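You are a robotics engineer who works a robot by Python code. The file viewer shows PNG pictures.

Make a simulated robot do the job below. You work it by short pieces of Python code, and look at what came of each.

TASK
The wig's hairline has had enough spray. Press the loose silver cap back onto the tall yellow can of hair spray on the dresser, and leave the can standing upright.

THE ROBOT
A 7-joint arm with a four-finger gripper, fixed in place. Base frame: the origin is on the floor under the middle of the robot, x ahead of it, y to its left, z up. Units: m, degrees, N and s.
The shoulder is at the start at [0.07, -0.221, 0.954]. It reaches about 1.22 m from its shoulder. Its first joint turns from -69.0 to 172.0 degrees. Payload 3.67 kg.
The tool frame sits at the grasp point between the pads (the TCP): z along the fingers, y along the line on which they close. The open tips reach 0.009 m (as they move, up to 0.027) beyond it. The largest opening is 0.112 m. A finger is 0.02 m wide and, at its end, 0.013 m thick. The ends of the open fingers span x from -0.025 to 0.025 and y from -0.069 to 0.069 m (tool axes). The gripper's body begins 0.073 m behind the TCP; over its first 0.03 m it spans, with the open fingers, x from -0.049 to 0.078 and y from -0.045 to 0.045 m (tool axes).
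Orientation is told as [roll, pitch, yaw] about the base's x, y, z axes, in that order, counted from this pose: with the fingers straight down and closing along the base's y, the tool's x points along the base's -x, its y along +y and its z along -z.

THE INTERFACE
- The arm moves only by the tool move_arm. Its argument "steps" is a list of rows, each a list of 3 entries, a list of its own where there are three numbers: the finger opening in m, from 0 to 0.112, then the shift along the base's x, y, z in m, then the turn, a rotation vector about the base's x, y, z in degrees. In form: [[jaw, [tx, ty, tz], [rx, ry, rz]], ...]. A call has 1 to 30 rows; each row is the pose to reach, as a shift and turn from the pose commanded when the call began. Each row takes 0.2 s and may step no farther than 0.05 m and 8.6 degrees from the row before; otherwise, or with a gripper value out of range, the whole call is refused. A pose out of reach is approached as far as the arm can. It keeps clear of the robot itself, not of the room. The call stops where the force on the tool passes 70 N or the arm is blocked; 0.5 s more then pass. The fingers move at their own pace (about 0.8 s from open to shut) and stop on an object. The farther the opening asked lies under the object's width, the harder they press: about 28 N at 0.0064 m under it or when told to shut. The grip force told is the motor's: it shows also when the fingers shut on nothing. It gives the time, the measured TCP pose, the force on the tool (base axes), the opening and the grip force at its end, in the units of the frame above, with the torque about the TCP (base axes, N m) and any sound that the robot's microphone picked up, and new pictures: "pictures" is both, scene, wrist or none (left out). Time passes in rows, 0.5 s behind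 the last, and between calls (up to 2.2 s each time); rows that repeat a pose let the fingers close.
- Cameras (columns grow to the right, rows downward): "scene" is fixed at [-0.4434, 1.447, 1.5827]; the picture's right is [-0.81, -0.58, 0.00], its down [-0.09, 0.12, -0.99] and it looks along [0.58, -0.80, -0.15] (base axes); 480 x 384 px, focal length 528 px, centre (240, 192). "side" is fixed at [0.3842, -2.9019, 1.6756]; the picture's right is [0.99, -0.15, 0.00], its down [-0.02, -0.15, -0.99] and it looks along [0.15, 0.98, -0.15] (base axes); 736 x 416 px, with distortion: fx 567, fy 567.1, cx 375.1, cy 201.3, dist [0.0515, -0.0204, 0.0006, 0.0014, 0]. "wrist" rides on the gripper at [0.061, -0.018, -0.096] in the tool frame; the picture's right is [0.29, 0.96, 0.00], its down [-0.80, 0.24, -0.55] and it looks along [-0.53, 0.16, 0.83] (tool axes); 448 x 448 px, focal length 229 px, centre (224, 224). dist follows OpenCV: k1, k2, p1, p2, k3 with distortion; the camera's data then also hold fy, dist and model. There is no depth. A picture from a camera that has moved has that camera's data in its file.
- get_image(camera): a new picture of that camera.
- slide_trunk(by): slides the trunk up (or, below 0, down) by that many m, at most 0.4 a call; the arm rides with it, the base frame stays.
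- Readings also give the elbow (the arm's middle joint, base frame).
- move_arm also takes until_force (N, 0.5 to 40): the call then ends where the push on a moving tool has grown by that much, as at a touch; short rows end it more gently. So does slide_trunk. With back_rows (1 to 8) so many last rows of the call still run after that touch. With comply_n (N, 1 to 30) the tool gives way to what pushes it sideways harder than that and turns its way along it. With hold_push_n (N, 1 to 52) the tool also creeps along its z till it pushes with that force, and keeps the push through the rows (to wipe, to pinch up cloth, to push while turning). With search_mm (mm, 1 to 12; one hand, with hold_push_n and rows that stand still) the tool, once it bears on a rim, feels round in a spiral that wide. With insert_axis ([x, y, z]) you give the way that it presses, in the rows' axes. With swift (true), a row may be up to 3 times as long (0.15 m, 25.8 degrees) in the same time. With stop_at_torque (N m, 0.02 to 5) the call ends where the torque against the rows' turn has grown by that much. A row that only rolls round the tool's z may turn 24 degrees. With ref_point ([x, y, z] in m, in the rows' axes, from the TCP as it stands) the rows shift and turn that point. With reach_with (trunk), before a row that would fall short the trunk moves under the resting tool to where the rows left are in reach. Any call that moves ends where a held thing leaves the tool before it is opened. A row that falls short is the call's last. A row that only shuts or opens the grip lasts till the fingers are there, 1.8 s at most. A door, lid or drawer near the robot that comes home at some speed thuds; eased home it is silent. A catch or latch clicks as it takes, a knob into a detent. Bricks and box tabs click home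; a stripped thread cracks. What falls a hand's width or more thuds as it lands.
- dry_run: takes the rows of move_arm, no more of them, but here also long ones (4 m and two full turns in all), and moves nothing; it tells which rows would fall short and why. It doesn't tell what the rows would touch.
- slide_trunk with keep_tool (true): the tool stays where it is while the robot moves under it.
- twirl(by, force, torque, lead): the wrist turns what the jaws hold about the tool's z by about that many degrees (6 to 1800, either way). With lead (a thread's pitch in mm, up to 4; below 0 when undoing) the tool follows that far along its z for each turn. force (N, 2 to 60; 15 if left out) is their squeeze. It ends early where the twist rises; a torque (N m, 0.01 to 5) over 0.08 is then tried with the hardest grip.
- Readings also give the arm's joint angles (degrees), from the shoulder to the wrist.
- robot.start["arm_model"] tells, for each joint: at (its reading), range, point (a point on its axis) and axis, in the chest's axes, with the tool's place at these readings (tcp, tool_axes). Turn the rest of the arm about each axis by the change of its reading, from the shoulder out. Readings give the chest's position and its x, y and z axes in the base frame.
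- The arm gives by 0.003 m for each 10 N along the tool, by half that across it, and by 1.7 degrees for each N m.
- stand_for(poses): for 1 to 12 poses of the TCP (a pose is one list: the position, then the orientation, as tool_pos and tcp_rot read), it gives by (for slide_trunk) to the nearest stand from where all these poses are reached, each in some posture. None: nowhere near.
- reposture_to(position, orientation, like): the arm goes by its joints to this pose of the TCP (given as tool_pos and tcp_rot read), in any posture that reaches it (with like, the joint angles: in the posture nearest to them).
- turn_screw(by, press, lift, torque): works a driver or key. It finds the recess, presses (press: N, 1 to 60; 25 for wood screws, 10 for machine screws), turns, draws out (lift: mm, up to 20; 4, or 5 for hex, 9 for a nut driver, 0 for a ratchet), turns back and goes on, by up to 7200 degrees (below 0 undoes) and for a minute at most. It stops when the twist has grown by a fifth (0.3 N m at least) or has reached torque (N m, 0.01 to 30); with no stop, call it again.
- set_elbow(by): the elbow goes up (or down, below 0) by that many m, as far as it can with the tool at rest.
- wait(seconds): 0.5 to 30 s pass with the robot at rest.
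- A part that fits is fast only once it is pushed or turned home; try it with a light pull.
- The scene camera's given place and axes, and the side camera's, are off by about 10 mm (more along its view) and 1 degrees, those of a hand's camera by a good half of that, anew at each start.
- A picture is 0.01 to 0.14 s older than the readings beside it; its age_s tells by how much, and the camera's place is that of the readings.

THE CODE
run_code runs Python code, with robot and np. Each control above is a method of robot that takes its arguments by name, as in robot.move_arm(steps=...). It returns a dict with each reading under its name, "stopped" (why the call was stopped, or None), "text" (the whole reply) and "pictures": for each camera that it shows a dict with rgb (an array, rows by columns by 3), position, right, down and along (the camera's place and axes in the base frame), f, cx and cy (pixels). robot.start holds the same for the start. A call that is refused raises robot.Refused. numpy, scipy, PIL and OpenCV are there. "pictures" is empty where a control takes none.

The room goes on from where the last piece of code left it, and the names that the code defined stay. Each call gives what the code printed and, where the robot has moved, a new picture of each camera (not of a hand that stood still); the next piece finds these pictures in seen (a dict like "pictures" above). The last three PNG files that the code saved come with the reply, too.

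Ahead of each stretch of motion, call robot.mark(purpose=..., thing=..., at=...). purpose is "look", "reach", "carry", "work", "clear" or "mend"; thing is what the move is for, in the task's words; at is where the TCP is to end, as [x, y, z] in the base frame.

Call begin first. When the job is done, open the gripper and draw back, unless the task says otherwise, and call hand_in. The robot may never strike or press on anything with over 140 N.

Request:
begin()

```text
The code runs in /workdir/runs/start0.
t: 0.0
tool_pos: [0.4707, -0.5151, 1.3684]
tcp_rot: [0.0, 0.0, 0.0]
contact_force: [-0.3, 0.7, -0.6]
moment: [0.0, 0.0, -0.05]
finger_gap: 0.1119
gripper_force: 0.2
joint angles: [169.6, -11.1, -56.5, 81.3, 15.1, -101.7, -52.7]
elbow: [0.1806, -0.154, 1.4562]
trunk travel left (down, up): [-0.402, 0.438]
chest position: [-0.0004, -0.0012, 0.9537]
chest axes: [[1.0, -0.0002, -0.0001], [0.0002, 1.0, 0.0003], [0.0001, -0.0003, 1.0]]
at 0 s; pictures: scene, wrist, side
```

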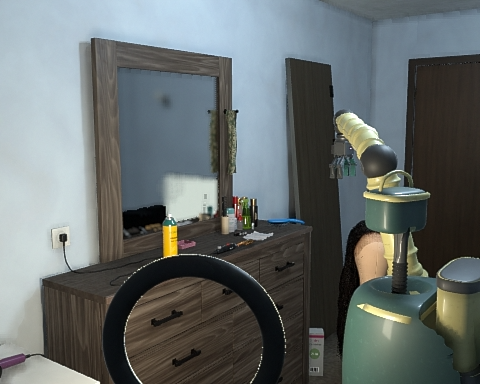

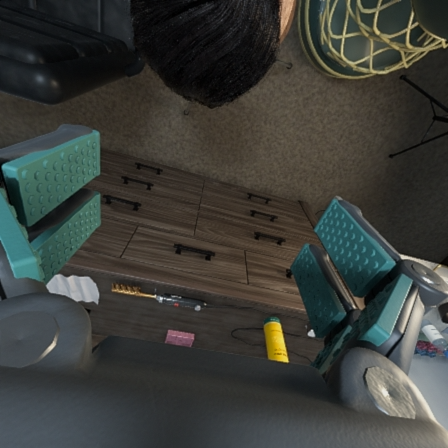

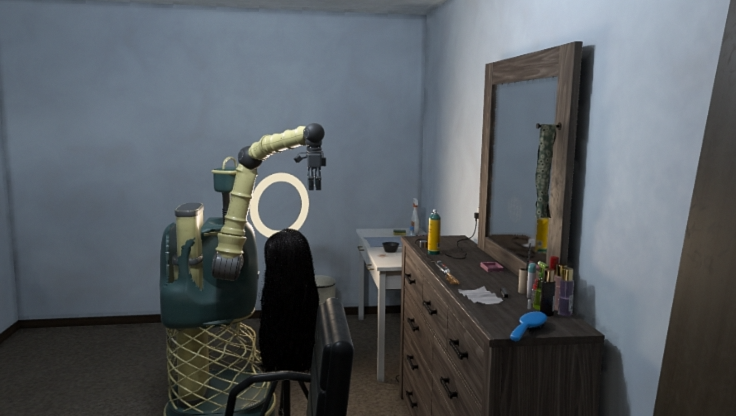

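```python
from PIL import Image
import cv2, os
print(robot.start.keys())
print(robot.start['arm_model'])
P=robot.start['pictures']
for k,v in P.items():
    print(k,{a:b for a,b in v.items() if a!='rgb'})
def crop(p,box,s,name):
    im=Image.fromarray(np.asarray(p['rgb'] if isinstance(p,dict) else p).astype(np.uint8)).crop(box)
    im=im.resize((im.width*s,im.height*s),Image.BICUBIC); im.save(name)
crop(P['scene'],(130,180,310,280),6,'a.png')
crop(P['side'],(390,190,590,350),6,'b.png')
crop(P['wrist'],(150,270,350,380),6,'c.png')
```

```text
dict_keys(['stopped', 'text', 't', 'tool_pos', 'tcp_rot', 'contact_force', 'moment', 'finger_gap', 'gripper_force', 'joint angles', 'elbow', 'trunk travel left (down, up)', 'chest position', 'chest axes', 'pictures', 'arm_model'])
{'at': [169.6, -11.13, -56.47, 81.3, 15.13, -101.74, -52.75], 'range': [[-66.0, 170.0], [-23.0, 147.0], [-147.0, 147.0], [2.0, 144.0], [-164.0, 164.0], [-115.0, 115.0], [-172.0, 172.0]], 'point': [[0.0699, -0.1358, 0.0001], [0.0699, -0.2212, 0.0002], [0.0975, -0.191, 0.1507], [0.1829, -0.1505, 0.5041], [0.2772, -0.2587, 0.57], [0.4706, -0.513, 0.6367], [0.4706, -0.5131, 0.5817]], 'axis': [[0.0, -1.0, 0.0003], [0.9836, -0.0001, -0.1805], [0.1771, 0.1933, 0.965], [0.8006, 0.542, -0.2555], [0.5926, -0.7792, 0.2041], [-0.796, -0.6054, 0.0], [0.0003, -0.0005, -1.0]], 'slides': [False, False, False, False, False, False, False], 'tcp': [0.4707, -0.5131, 0.4152], 'tool_axes': [[-1.0, 0.0, -0.0003], [0.0, 1.0, -0.0005], [0.0003, -0.0005, -1.0]]}
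scene {'position': array([-0.4434,  1.447 ,  1.5827]), 'right': array([-0.8127, -0.5826,  0.    ]), 'down': array([-0.0865,  0.1206, -0.9889]), 'along': array([ 0.5762, -0.8037, -0.1484]), 'f': 527.5, 'cx': 240.0, 'cy': 192.0, 'age_s': 0.081}
wrist {'position': array([ 0.4116, -0.533 ,  1.4641]), 'right': array([-2.876e-01,  9.577e-01,  5.000e-04]), 'down': array([0.7975, 0.2392, 0.5539]), 'along': array([ 0.5304,  0.1597, -0.8326]), 'f': 228.9, 'cx': 224.0, 'cy': 224.0, 'age_s': 0.038}
side {'position': array([ 0.3842, -2.9019,  1.6756]), 'right': array([ 0.9888, -0.1492,  0.    ]), 'down': array([-0.0219, -0.1452, -0.9892]), 'along': array([ 0.1475,  0.9781, -0.1469]), 'f': 567.0, 'cx': 375.1, 'cy': 201.3, 'fy': 567.1, 'dist': array([ 0.0515, -0.0204,  0.0006,  0.0014,  0.    ]), 'model': 'radial', 'age_s': 0.044}
at 0 s; pictures: a.png, b.png, c.png
```

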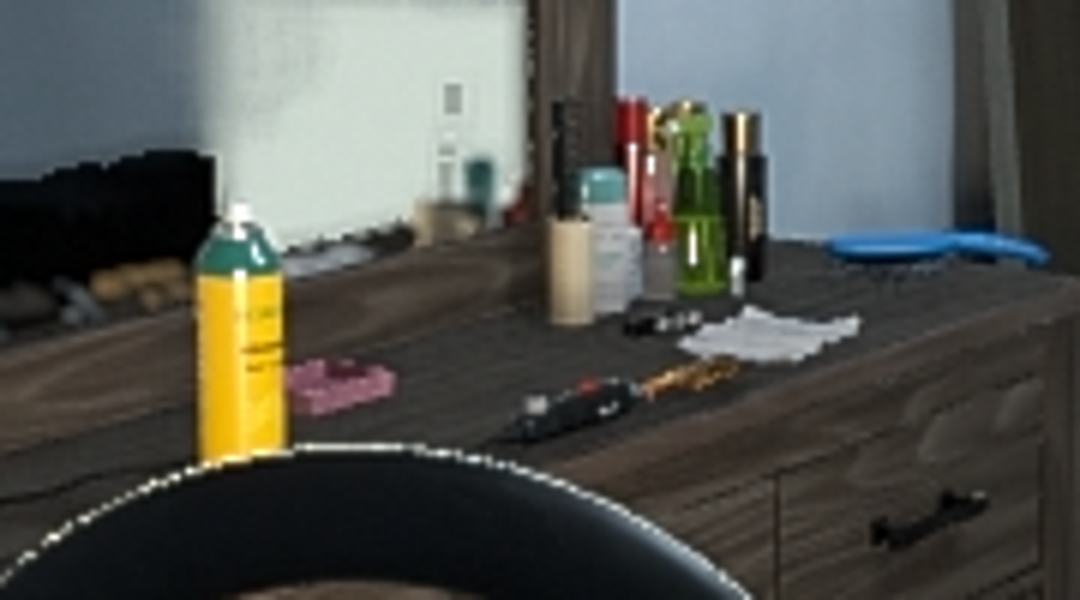

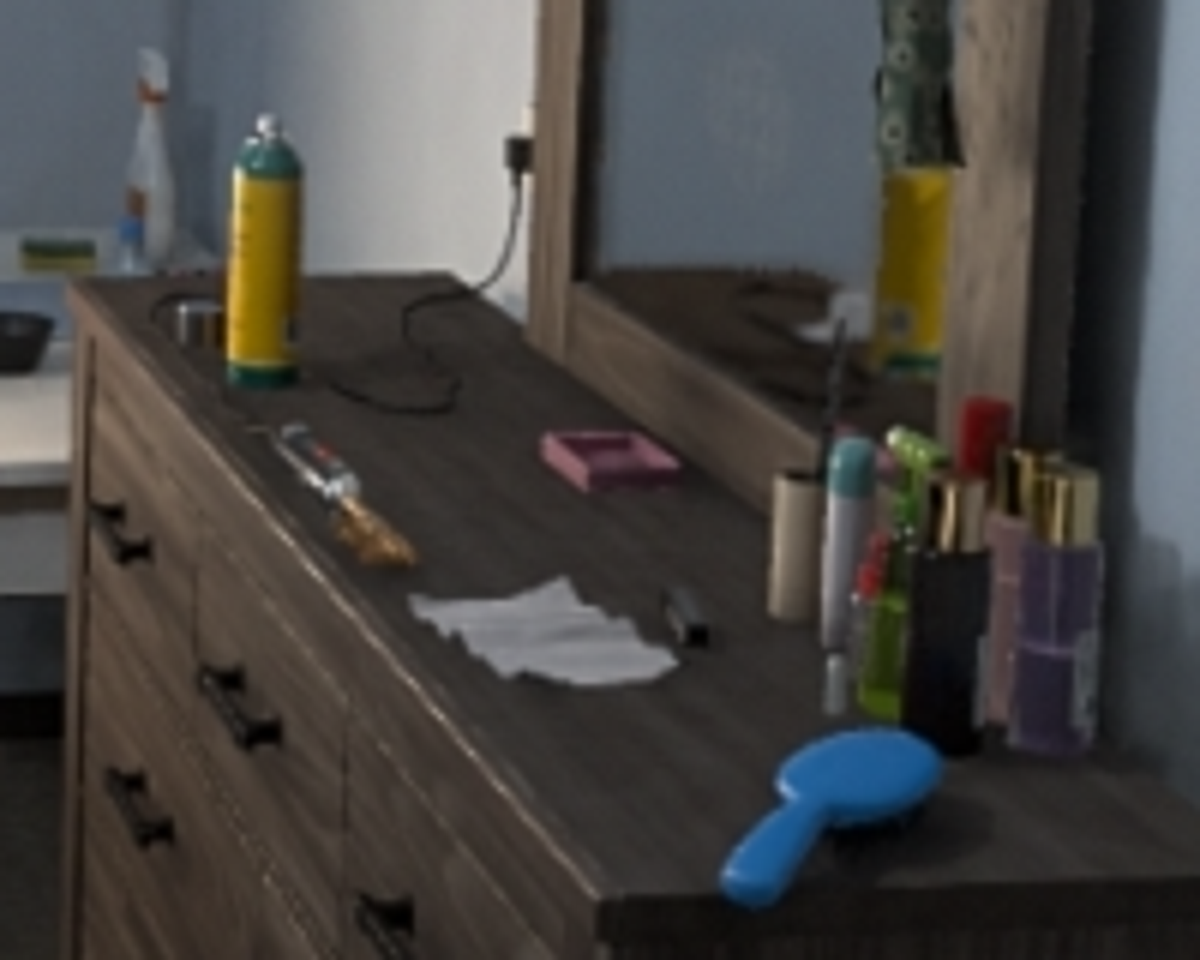

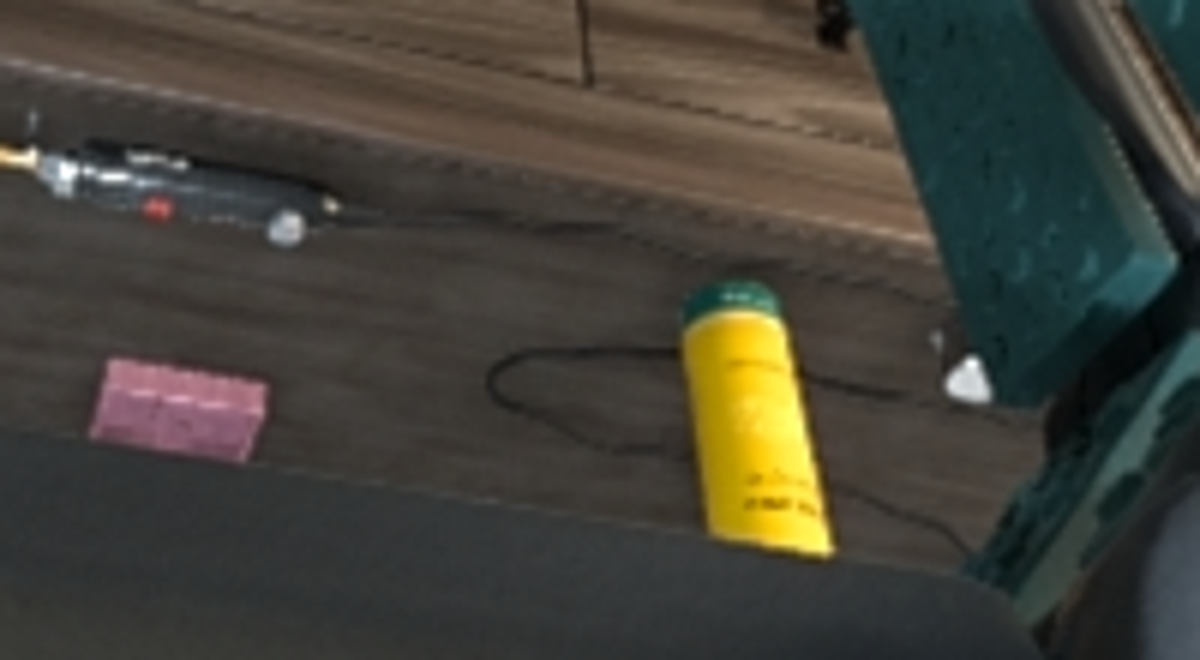

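```python
def ray(p,u,v):
    if 'dist' in p and p.get('dist') is not None:
        K=np.array([[p['f'],0,p['cx']],[0,p.get('fy',p['f']),p['cy']],[0,0,1.]])
        x,y=cv2.undistortPoints(np.array([[[u,v]]],float),K,np.array(p['dist'],float))[0,0]
    else:
        x=(u-p['cx'])/p['f']; y=(v-p['cy'])/p['f']
    d=np.array(p['along'])+x*np.array(p['right'])+y*np.array(p['down'])
    return np.array(p['position']),d/np.linalg.norm(d)
def proj(p,X):
    X=np.atleast_2d(X)-p['position']
    c=np.stack([X@p['right'],X@p['down'],X@p['along']],1)
    K=np.array([[p['f'],0,p['cx']],[0,p.get('fy',p['f']),p['cy']],[0,0,1.]])
    d=np.array(p['dist'],float) if p.get('dist') is not None else np.zeros(5)
    return cv2.projectPoints(c,np.zeros(3),np.zeros(3),K,d)[0][:,0]
def tri(rs):
    A=np.zeros((3,3));b=np.zeros(3)
    for o,d in rs:
        M=np.eye(3)-np.outer(d,d);A+=M;b+=M@o
    X=np.linalg.solve(A,b)
    return X,[float(np.linalg.norm(np.cross(X-o,d))) for o,d in rs]
def onz(r,z):
    o,d=r; return o+d*(z-o[2])/d[2]
sc,sd,wr=P['scene'],P['side'],P['wrist']
print('nozzle top',tri([ray(sc,130+238/6,180+203/6),ray(sd,390+268/6,190+116/6)]))
print('yellow top',tri([ray(sc,130+240/6,180+274/6),ray(sd,390+267/6,190+177/6)]))
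print('base',tri([ray(wr,150+732/6,270+310/6),ray(sd,390+263/6,190+380/6)]))
print('red btn',tri([ray(wr,150+158/6,270+208/6),ray(sd,390+322/6,190+455/6),ray(sc,130+588/6,180+386/6)]))
print('knob',tri([ray(wr,150+286/6,270+228/6),ray(sd,390+294/6,190+431/6),ray(sc,130+537/6,180+403/6)]))
print('cap top',tri([ray(wr,150+980/6,270+380/6),ray(sd,390+201/6,190+305/6)]))
crop(P['side'],(405,200,465,260),16,'b.png')
crop(P['scene'],(145,205,205,265),16,'a.png')
crop(P['wrist'],(280,300,340,360),16,'c.png')
```

```text
nozzle top (array([ 1.09006349, -0.16369364,  1.1878549 ]), [0.030500193186924273, 0.030500193186924218])
yellow top (array([ 1.0894314 , -0.16244003,  1.13634612]), [0.030222631887911595, 0.03022263188791122])
base (array([ 1.09665975, -0.14529699,  0.97554449]), [0.012443557495105135, 0.012443557495105012])
red btn (array([ 1.04406511, -0.50184647,  0.99275028]), [0.007091685444874965, 0.026427522649059062, 0.033463636949425474])
knob (array([ 1.04103263, -0.43280835,  0.99347858]), [0.006503971038759798, 0.026459724432418192, 0.03291328146096139])
cap top (array([1.07662011e+00, 7.45991705e-04, 1.00830111e+00]), [0.013703474102787997, 0.013703474102787798])
at 0 s; pictures: b.png, a.png, c.png
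```

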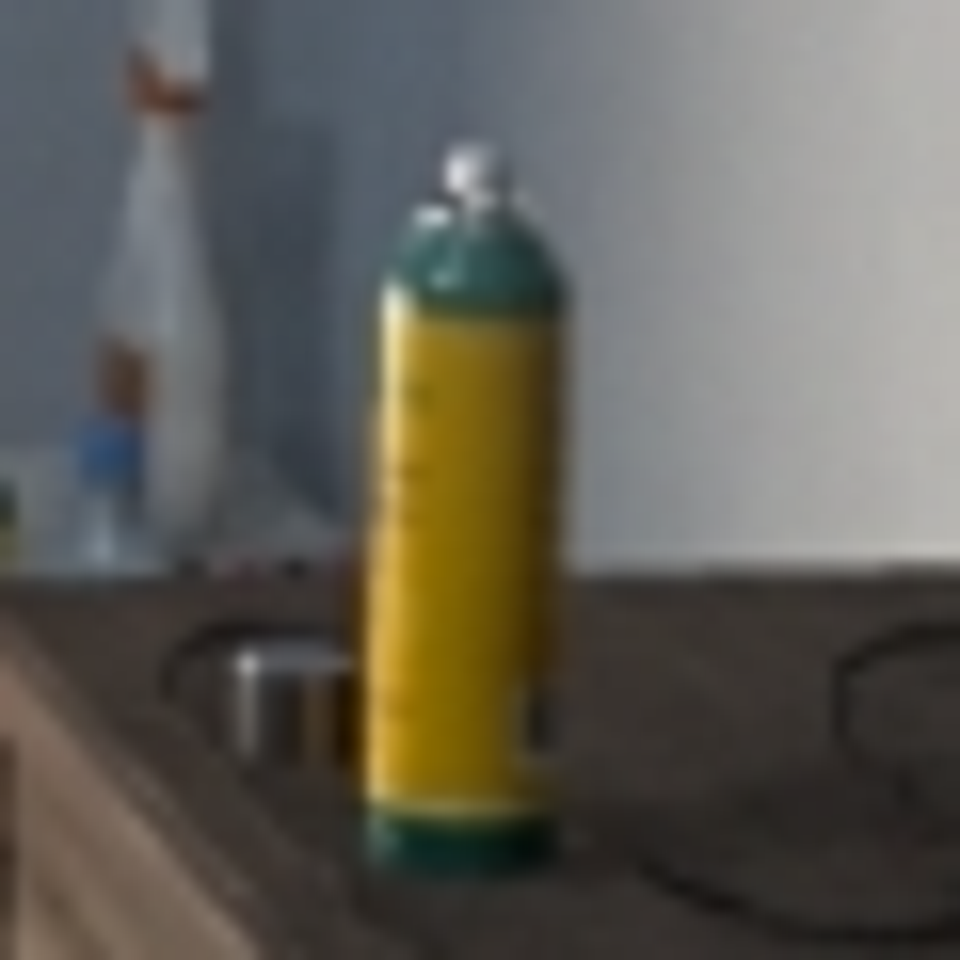

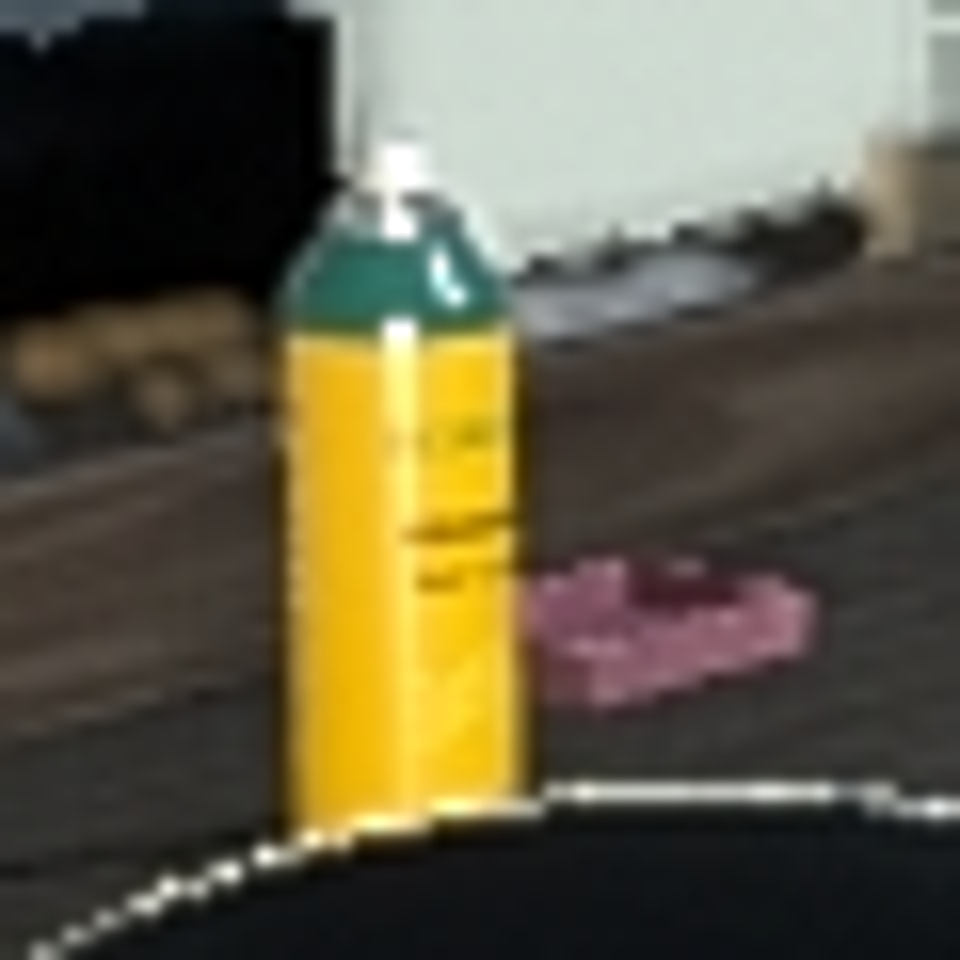

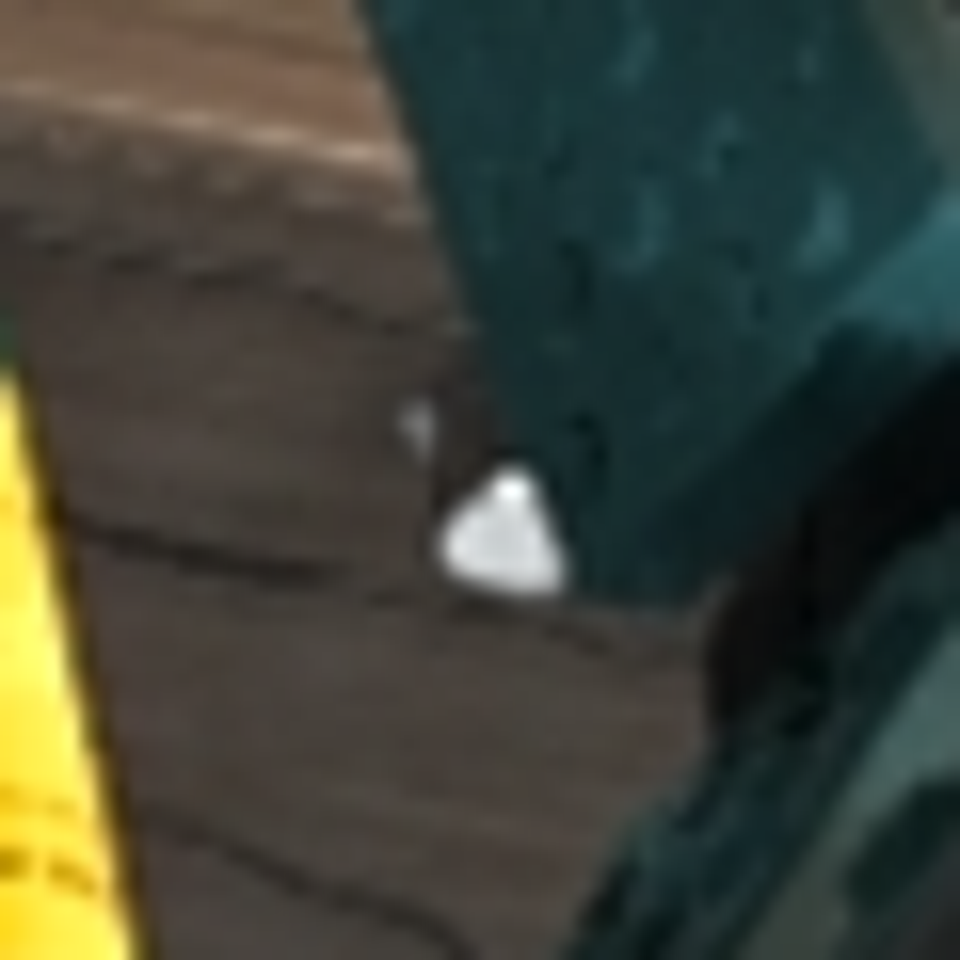

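```python
from scipy.spatial.transform import Rotation as Rot
print('wig top',tri([ray(sc,362,221),ray(sd,289,230)]))
for pit in (0,-10,-15,-20,-25,-30,-45):
    r=robot.stand_for(poses=[[1.08,0.0,0.99,0,pit,5],[1.08,0.0,1.25,0,pit,5],[1.095,-0.15,1.26,0,pit,5],[1.095,-0.15,1.18,0,pit,5]])
    print(pit,r['text'])
print('tcp proj',proj(sd,robot.start['tool_pos']),proj(sc,robot.start['tool_pos']),proj(wr,robot.start['tool_pos']))
crop(P['side'],(280,115,345,200),12,'b.png')
crop(P['scene'],(315,100,380,190),12,'a.png')
crop(P['wrist'],(0,0,448,448),2,'c.png')
```

```text
wig top (array([ 0.36095391, -0.46990741,  1.17897854]), [0.02022179366021406, 0.020221793660213896])
0 by: None
-10 by: None
-15 by: None
-20 by: None
-25 by: None
-30 by: 0.4
-45 by: 0.3
tcp proj [[310.96197774 190.73473713]] [[338.86529562 166.36474762]] [[224.19661044 220.79558343]]
at 0 s; pictures: scene, wrist, side, b.png, a.png, c.png
```

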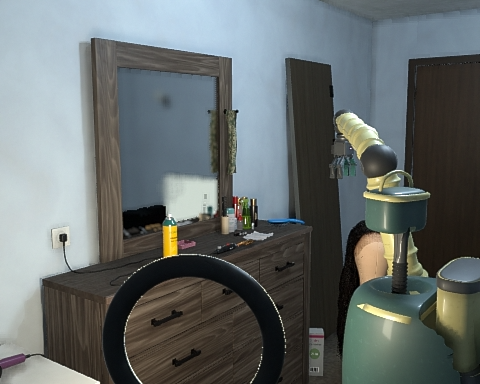

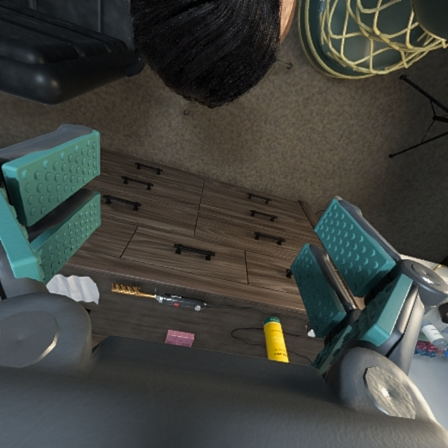

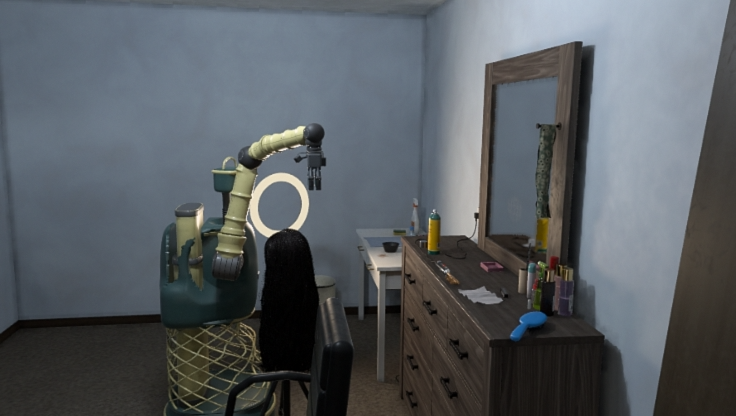

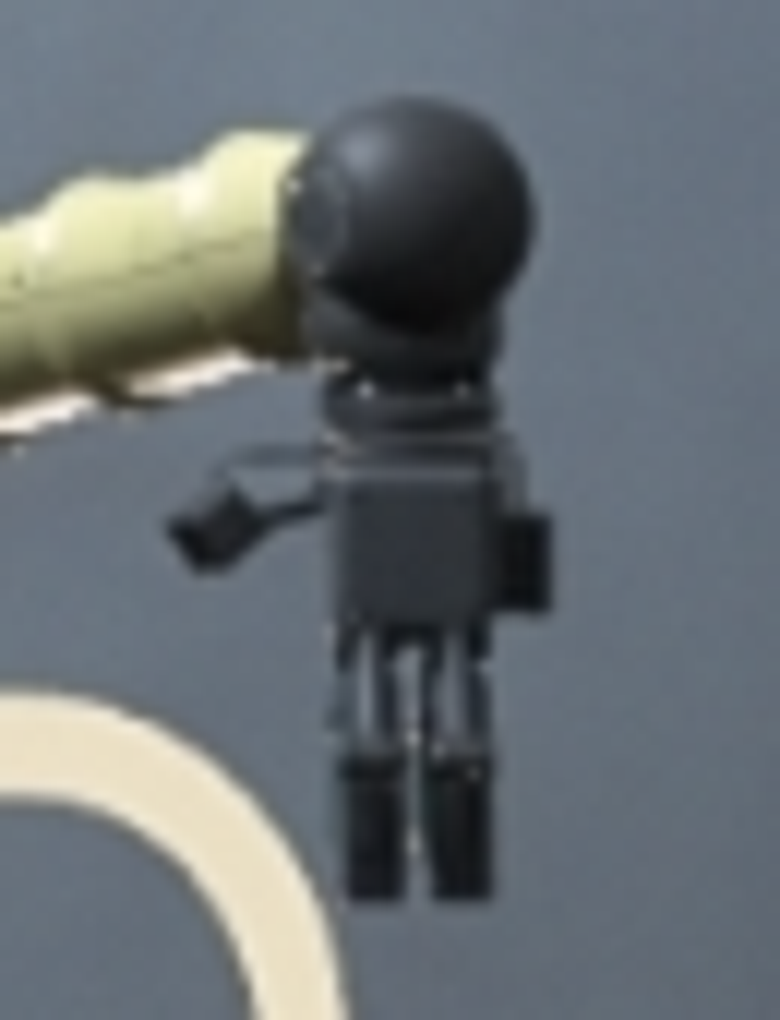

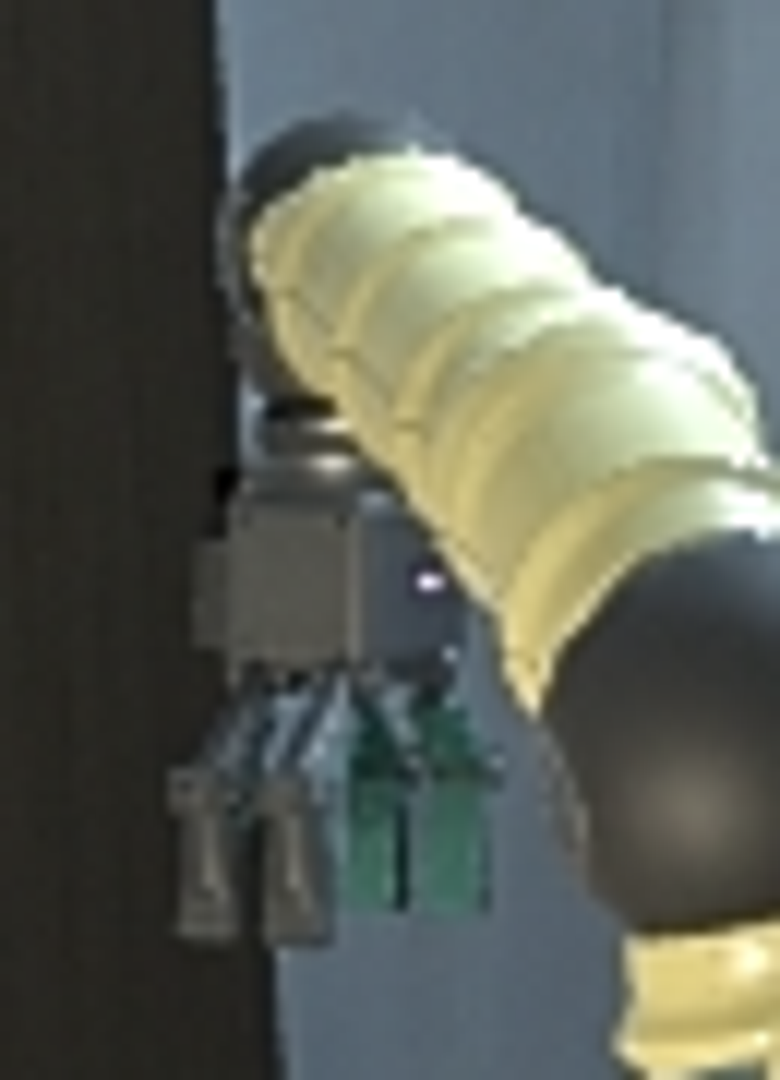

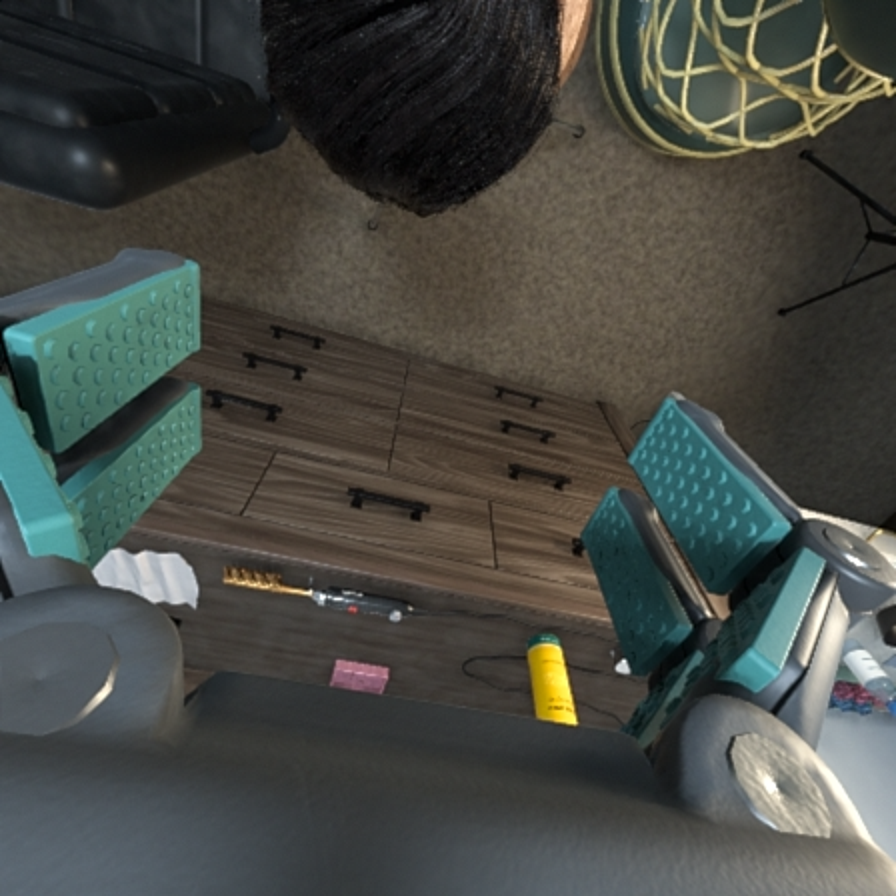

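```python
AM=robot.start['arm_model']
def fk(q):
    T=np.eye(4); pts=[]
    for i in range(7):
        p=np.array(AM['point'][i]);a=np.array(AM['axis'][i]);a=a/np.linalg.norm(a)
        pts.append(T[:3,:3]@p+T[:3,3])
        R=Rot.from_rotvec(a*np.radians(q[i]-AM['at'][i])).as_matrix()
        M=np.eye(4);M[:3,:3]=R;M[:3,3]=p-R@p
        T=T@M
    return T[:3,:3]@np.array(AM['tcp'])+T[:3,3],T[:3,:3]@np.array(AM['tool_axes']).T,np.array(pts)
for e in (2,10,20,30,40,60):
    q=list(AM['at']);q[3]=e
    _,_,pts=fk(q);print(e,np.linalg.norm(pts[5]-pts[1]))
def fixcam(p,Xs,uvs):
    a=[ (X-p['position'])/np.linalg.norm(X-p['position']) for X in np.array(Xs)]
    b=[ray(p,*uv)[1] for uv in uvs]
    w=np.mean([np.cross(y,x) for x,y in zip(a,b)],0)
    R=Rot.from_rotvec(w); q=dict(p)
    for k in('right','down','along'): q[k]=R.apply(p[k])
    print(np.degrees(w),proj(q,np.array(Xs))-np.array(uvs))
    return q
t0=np.array(robot.start['tool_pos'])
sd2=fixcam(sd,[t0+[0,-0.062,-0.009],t0+[0,0,0.2215]],[(280+420/12,115+900/12),(280+412/12,115+215/12)])
sc2=fixcam(sc,[t0+[0,0.062,-0.009],t0+[0,-0.056,-0.009]],[(315+255/12,100+942/12),(315+416/12,100+910/12)])
print('nozzle top',tri([ray(sc2,145+398/16,205+143/16),ray(sd2,405+476/16,200+143/16)]))
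print('yellow top',tri([ray(sc2,145+400/16,205+325/16),ray(sd2,405+476/16,200+305/16)]))
print('base',tri([ray(wr,150+732/6,270+310/6),ray(sd2,405+464/16,200+855/16)]))
print('red btn',tri([ray(wr,150+158/6,270+208/6),ray(sd2,390+322/6,190+455/6),ray(sc2,130+588/6,180+386/6)]))
print('knob',tri([ray(wr,150+286/6,270+228/6),ray(sd2,390+294/6,190+431/6),ray(sc2,130+537/6,180+403/6)]))
print('cap top',tri([ray(wr,280+525/16,300+540/16),ray(sd2,405+296/16,200+658/16)]))
```

```text
2 1.0010957534462428
10 1.00254673484322
20 0.9975041957411663
30 0.9848822927140471
40 0.9647775654516966
60 0.9027911342399358
[-0.47991905  0.04850459  0.38430254] [[ 0.35922135 -0.03122646]
 [-0.47435114  0.09352788]]
[-0.78866818 -0.42560316  0.50229343] [[ 0.35058221 -0.11650123]
 [-0.41125761  0.10601247]]
nozzle top (array([ 1.08554582, -0.14782609,  1.19380595]), [0.0011596873032032585, 0.001159687303203688])
yellow top (array([ 1.08655996, -0.14924912,  1.14336732]), [0.002566774577983399, 0.0025667745779832567])
base (array([ 1.08674054, -0.14691423,  0.96406141]), [0.002715687814654115, 0.002715687814653904])
red btn (array([ 1.04413907, -0.4999472 ,  0.99941661]), [0.0016629880978490626, 0.005835348272722076, 0.00441096588870326])
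knob (array([ 1.04083524, -0.43104293,  0.99956987]), [0.0018056218020655436, 0.005923245735967757, 0.004488516046200707])
cap top (array([ 1.06463922, -0.00517262,  0.99768279]), [0.003605811881545171, 0.0036058118815452513])
at 0 s; pictures: none, as the robot has not moved
```

```python
for pit in (-10,-15,-20,-25,-30,-35,-60,-80):
    out=[]
    for ps in ([[1.065,-0.005,0.995]],[[1.086,-0.148,1.20]],[[1.086,-0.148,1.24]],[[1.065,-0.005,0.995],[1.086,-0.148,1.20],[1.086,-0.148,1.24]]):
        r=robot.stand_for(poses=[p+[0,pit,5] for p in ps]); out.append(r['text'])
    print(pit,out)
```

```text
-10 ['by: None', 'by: None', 'by: None', 'by: None']
-15 ['by: None', 'by: None', 'by: None', 'by: None']
-20 ['by: 0.2', 'by: 0.4', 'by: 0.4', 'by: None']
-25 ['by: 0.2', 'by: 0.4', 'by: 0.4', 'by: 0.3']
-30 ['by: 0.2', 'by: 0.4', 'by: 0.4', 'by: 0.3']
-35 ['by: 0.1', 'by: 0.4', 'by: 0.4', 'by: 0.3']
-60 ['by: 0.1', 'by: 0.3', 'by: 0.3', 'by: 0.3']
-80 ['by: 0.0', 'by: 0.2', 'by: 0.2', 'by: 0.2']
at 0 s; pictures: scene, wrist, side
```

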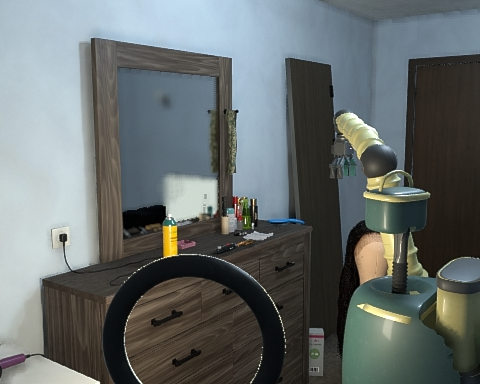

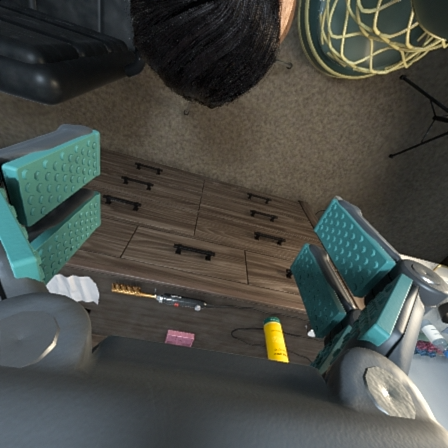

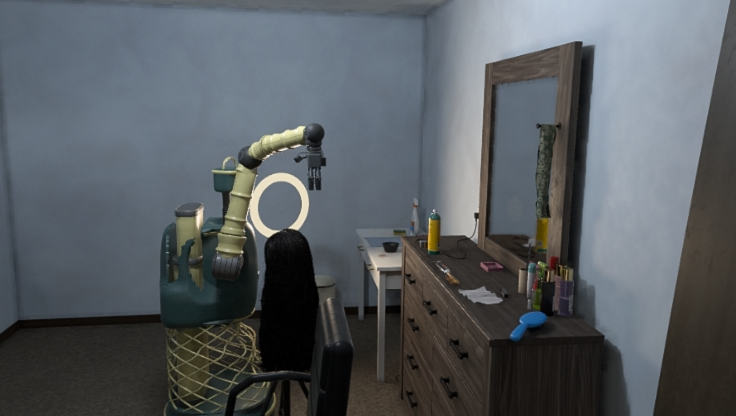

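```python
R0=np.diag([-1.,1,-1])
def Rof(rpy): return Rot.from_euler('xyz',rpy,degrees=True)
def avg(cam,n=6):
    ims=[]
    for i in range(n):
        r=robot.get_image(camera=cam); p=r['pictures'][cam]; ims.append(np.asarray(p['rgb'],float))
    q=dict(p); q['rgb']=np.mean(ims,0); return q
views=[]
def snap(r):
    v={c:avg(c) for c in('wrist','side','scene')}
    v['pos']=np.array(r['tool_pos']);v['rot']=np.array(r['tcp_rot']);v['gap']=r['finger_gap']
    views.append(v);return v
v0=snap(robot.start)
def rows(p0,r0,pts,r1,j0,j1,n,ease=True):
    # smooth path through pts (Bezier), relative rows
    from math import comb
    C=np.array([p0]+list(pts),float);m=len(C)-1
    rv=(Rof(r1)*Rof(r0).inv()).as_rotvec(degrees=True)
    out=[]
    for i in range(1,n+1):
        s=i/n
        if ease: s=0.35*s+0.65*(3*s*s-2*s**3)
        p=sum(comb(m,k)*s**k*(1-s)**(m-k)*C[k] for k in range(m+1))
        out.append([float(j0+(j1-j0)*s),[float(x) for x in p-C[0]],[float(x) for x in rv*s]])
    return out
robot.mark(purpose='reach',thing='silver cap',at=[1.065,-0.005,1.0])
r=robot.slide_trunk(by=0.32,keep_tool=True);print(r['text'])
cp=np.array(r['tool_pos']);cr=np.array(r['tcp_rot'])
ROT=[0,-27,5]
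rv=list((Rof(ROT)*Rof(cr).inv()).as_rotvec(degrees=True))
d=robot.dry_run(steps=[[0.112,list(np.array(p)-cp),rv] for p in ([0.93,-0.13,1.25],[1.02,-0.01,1.09],[1.07,-0.005,1.0],[1.07,-0.03,1.24],[1.092,-0.148,1.245],[1.092,-0.148,1.19])])
print(d['text'])
```

```text
t: 5.2
tool_pos: [0.4711, -0.5133, 1.3677]
tcp_rot: [0.1, 0.0, 0.0]
contact_force: [-0.5, 0.2, -0.2]
moment: [0.02, -0.02, 0.0]
finger_gap: 0.1119
gripper_force: 0.0
joint angles: [164.6, -12.6, -51.2, 116.6, 22.0, -65.1, -59.1]
elbow: [0.2308, -0.1349, 1.7594]
trunk travel left (down, up): [-0.722, 0.118]
chest position: [0.0011, -0.0006, 1.2713]
chest axes: [[1.0, 0.0, 0.0], [0.0, 1.0, 0.0004], [0.0, -0.0004, 1.0]]
every row is in reach
at 5 s; pictures: scene, wrist, side
```

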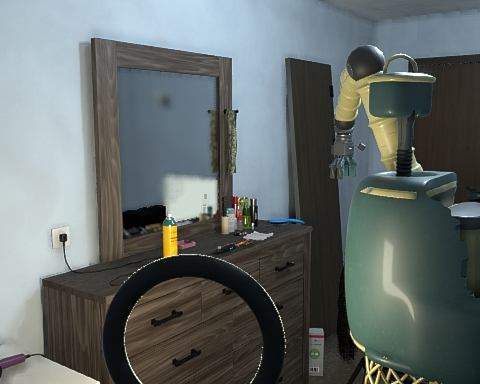

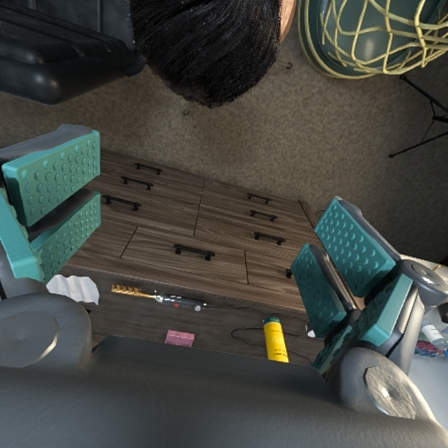

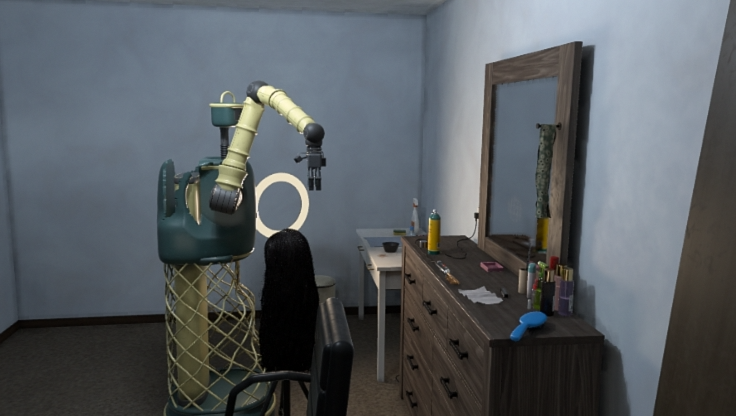

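```python
tgt=np.array([0.94,-0.11,1.22])
robot.mark(purpose='reach',thing='silver cap',at=list(tgt))
st=rows(cp,cr,[[0.72,-0.30,1.34],tgt],ROT,0.112,0.112,18)
print(max(np.linalg.norm(np.diff([[0,0,0]]+[s[1] for s in st],axis=0),axis=1)))
r=robot.move_arm(steps=st);print(r['text'])
cp=tgt;cr=np.array(ROT,float)
v1=snap(r)
crop(v1['wrist'],(0,0,448,448),2,'c.png')
```

```text
0.04674741981216458
t: 9.3
tool_pos: [0.9402, -0.1086, 1.2203]
tcp_rot: [-0.3, -26.9, 4.7]
contact_force: [0.0, -0.2, -1.2]
moment: [-0.03, 0.01, 0.01]
finger_gap: 0.1119
gripper_force: 0.1
joint angles: [141.1, -14.1, -4.9, 84.3, 23.9, -31.5, -14.0]
elbow: [0.4152, -0.0996, 1.6451]
joints allow a turn about the tool's z of: [0.0, -220.0]
trunk travel left (down, up): [-0.722, 0.118]
chest position: [0.0004, 0.001, 1.2751]
chest axes: [[1.0, 0.0, -0.0001], [0.0, 1.0, -0.0003], [0.0001, 0.0003, 1.0]]
at 9 s; pictures: scene, wrist, side, c.png
```

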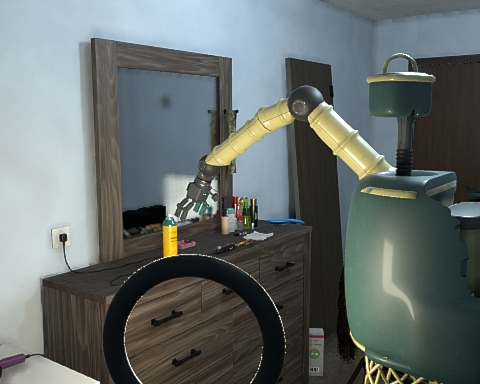

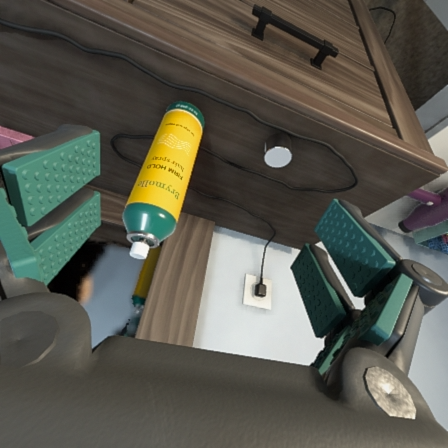

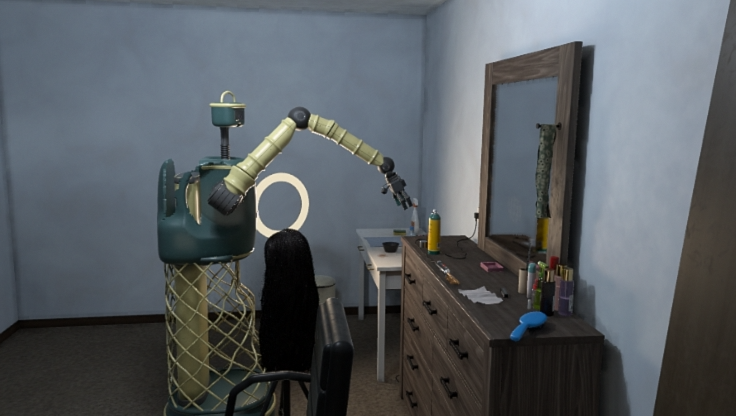

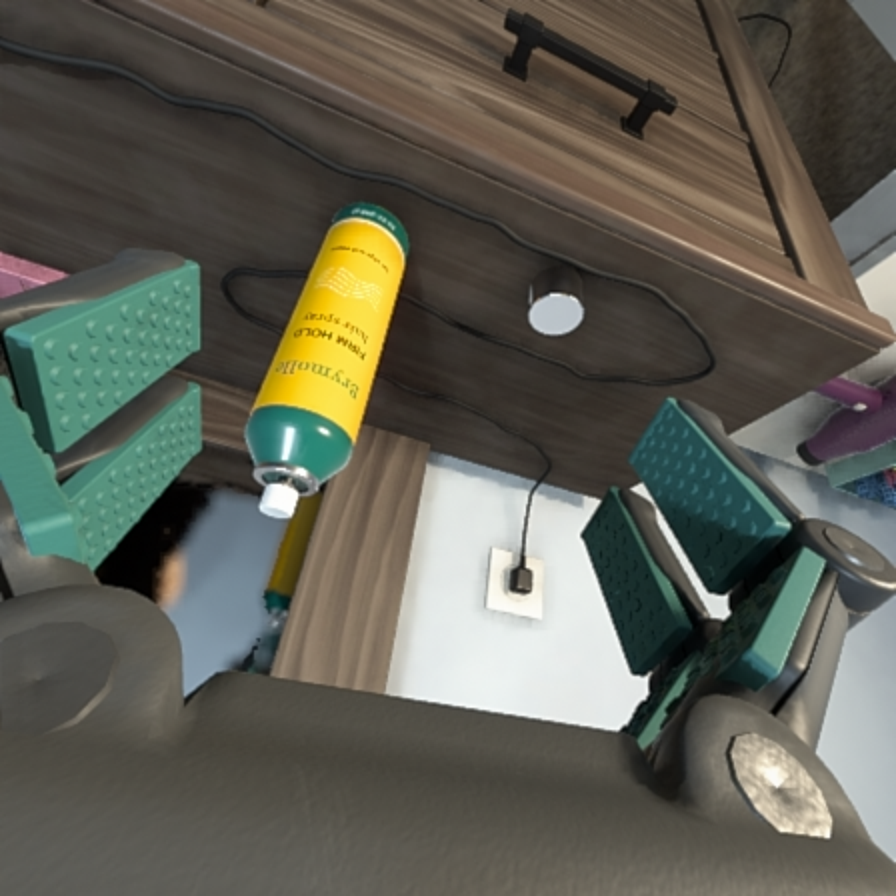

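```python
w1=v1['wrist']
def cropg(p,box,s,name,g=1.0,pts=None,curves=None):
    a=np.asarray(p['rgb'],float)/255
    a=(np.clip(a,0,1)**g*255).astype(np.uint8)
    im=Image.fromarray(a).crop(box); im=np.array(im.resize((im.width*s,im.height*s),Image.BICUBIC))
    for c in (curves or []):
        uv=(proj(p,np.array(c))-box[:2])*s
        for u in uv: cv2.circle(im,(int(round(u[0])),int(round(u[1]))),1,(255,0,0),-1)
    for X in (pts or []):
        u=(proj(p,np.array(X))[0]-box[:2])*s; cv2.drawMarker(im,(int(round(u[0])),int(round(u[1]))),(255,0,255),cv2.MARKER_CROSS,12,1)
    Image.fromarray(im).save(name)
cropg(w1,(248,115,308,175),16,'a.png',0.6)
cropg(w1,(112,195,184,267),14,'b.png',0.8)
cropg(w1,(155,88,215,148),16,'c.png',0.6)
print(w1['position'])
print(tri([ray(w1,278,157),ray(sd2,405+296/16,200+658/16),ray(wr,280+525/16,300+540/16)]))
print(tri([ray(w1,138,253),ray(sc2,145+398/16,205+143/16),ray(sd2,405+476/16,200+143/16)]))
```

```text
[ 0.8449 -0.1342  1.2786]
(array([ 1.06599328, -0.00439631,  0.99791472]), [0.0020857074631997273, 0.004644314455938792, 0.002628367829761001])
(array([ 1.08651201, -0.15272584,  1.19465093]), [0.003055856240895373, 0.003065393143043069, 0.0027547582855546675])
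at 9 s; pictures: a.png, b.png, c.png
```

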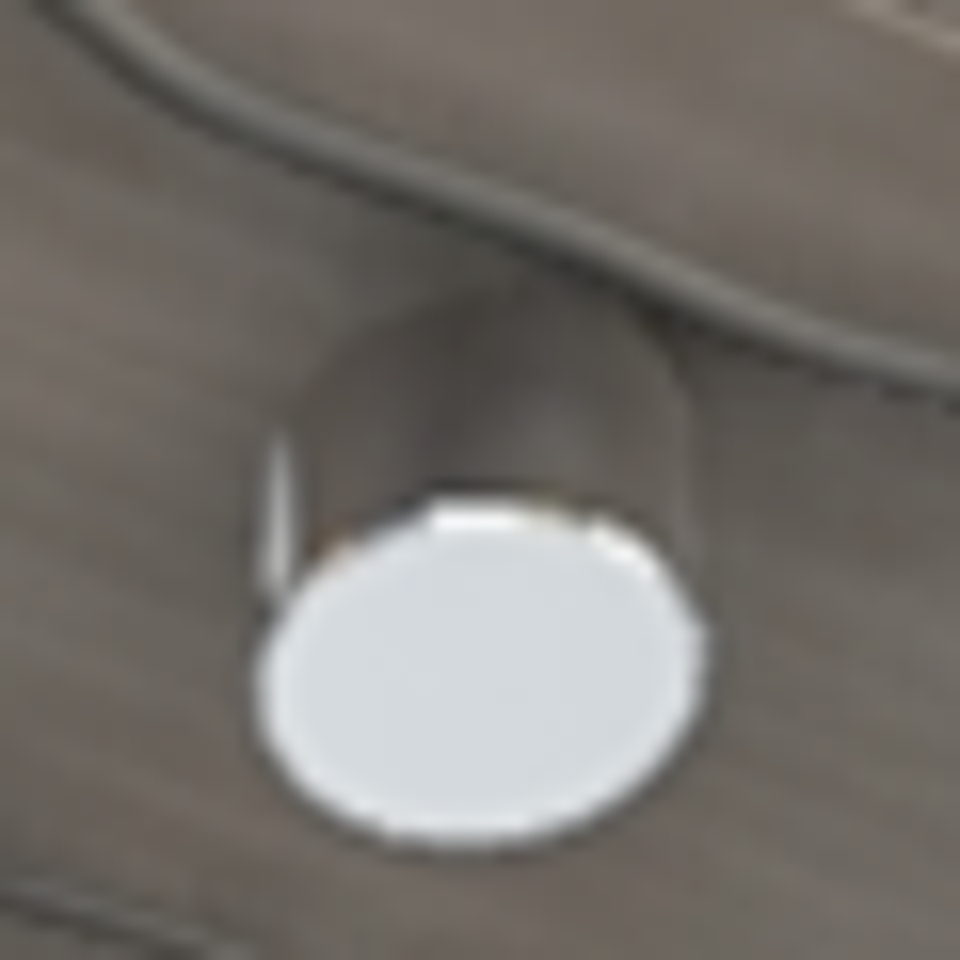

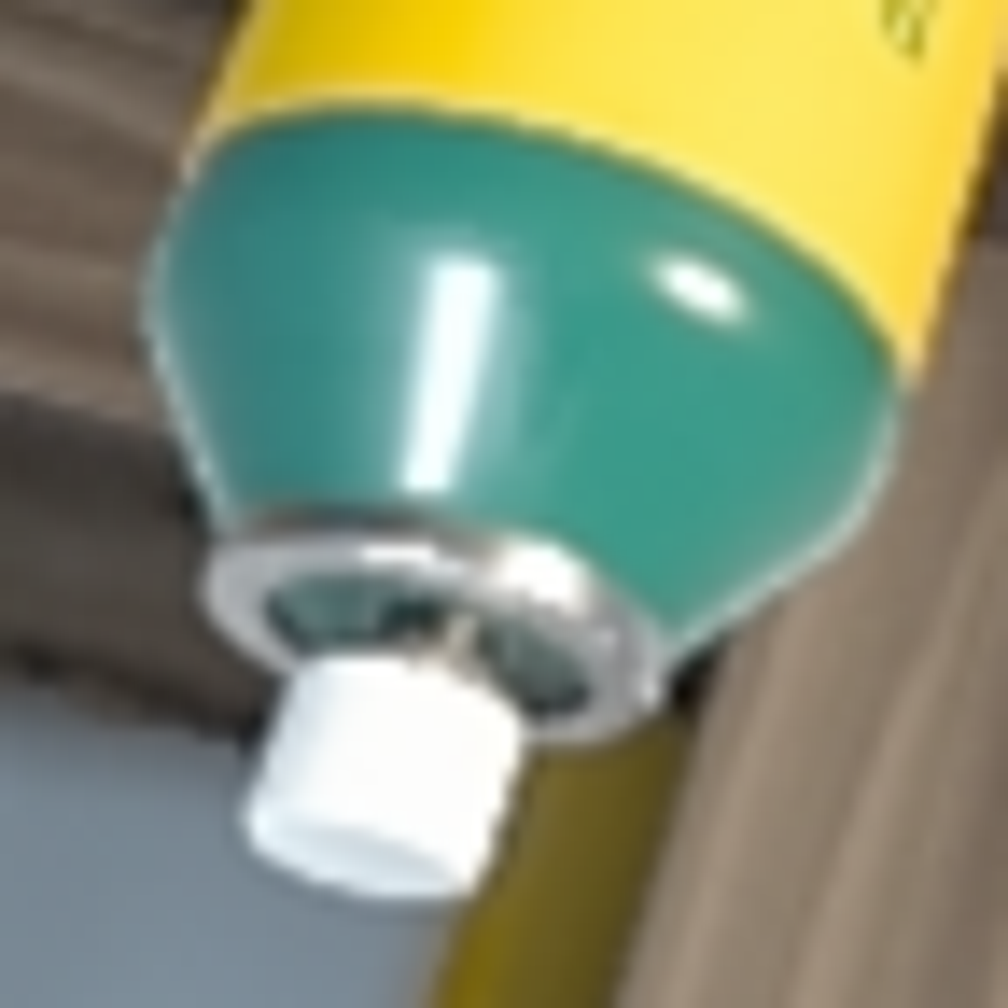

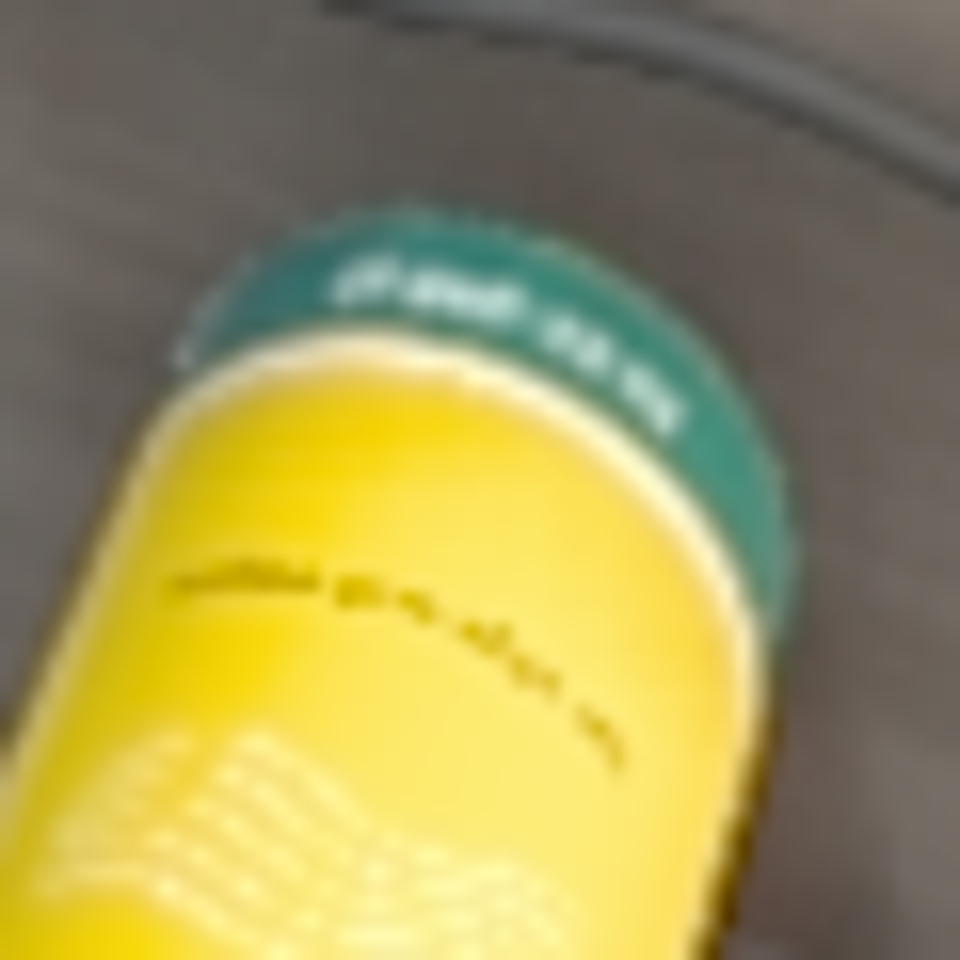

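```python
tgt=np.array([1.040,-0.007,1.06])
robot.mark(purpose='reach',thing='silver cap',at=list(tgt))
st=rows(cp,cr,[[0.99,-0.02,1.16],tgt],ROT,0.112,0.072,8)
print(max(np.linalg.norm(np.diff([[0,0,0]]+[s[1] for s in st],axis=0),axis=1)))
r=robot.move_arm(steps=st);print(r['text'])
cp=tgt
v2=snap(r);w2=v2['wrist']
cropg(w2,(0,0,448,448),2,'c.png',0.8)
cropg(v2['side'],(385,190,465,270),12,'b.png',0.7)
```

```text
0.03532180057272796
t: 11.3
tool_pos: [1.0404, -0.0066, 1.0607]
tcp_rot: [0.0, -27.1, 5.0]
contact_force: [0.0, 0.4, 0.5]
moment: [-0.01, -0.01, -0.01]
finger_gap: 0.0719
gripper_force: 0.1
joint angles: [119.7, -17.4, -3.6, 62.4, 13.3, -30.2, 1.3]
elbow: [0.5203, -0.0674, 1.4891]
joints allow a turn about the tool's z of: [20.0, -210.0]
trunk travel left (down, up): [-0.722, 0.118]
chest position: [0.0003, 0.0007, 1.2746]
chest axes: [[1.0, 0.0001, -0.0001], [-0.0001, 1.0, -0.0001], [0.0001, 0.0001, 1.0]]
at 11 s; pictures: scene, wrist, side, c.png, b.png
```

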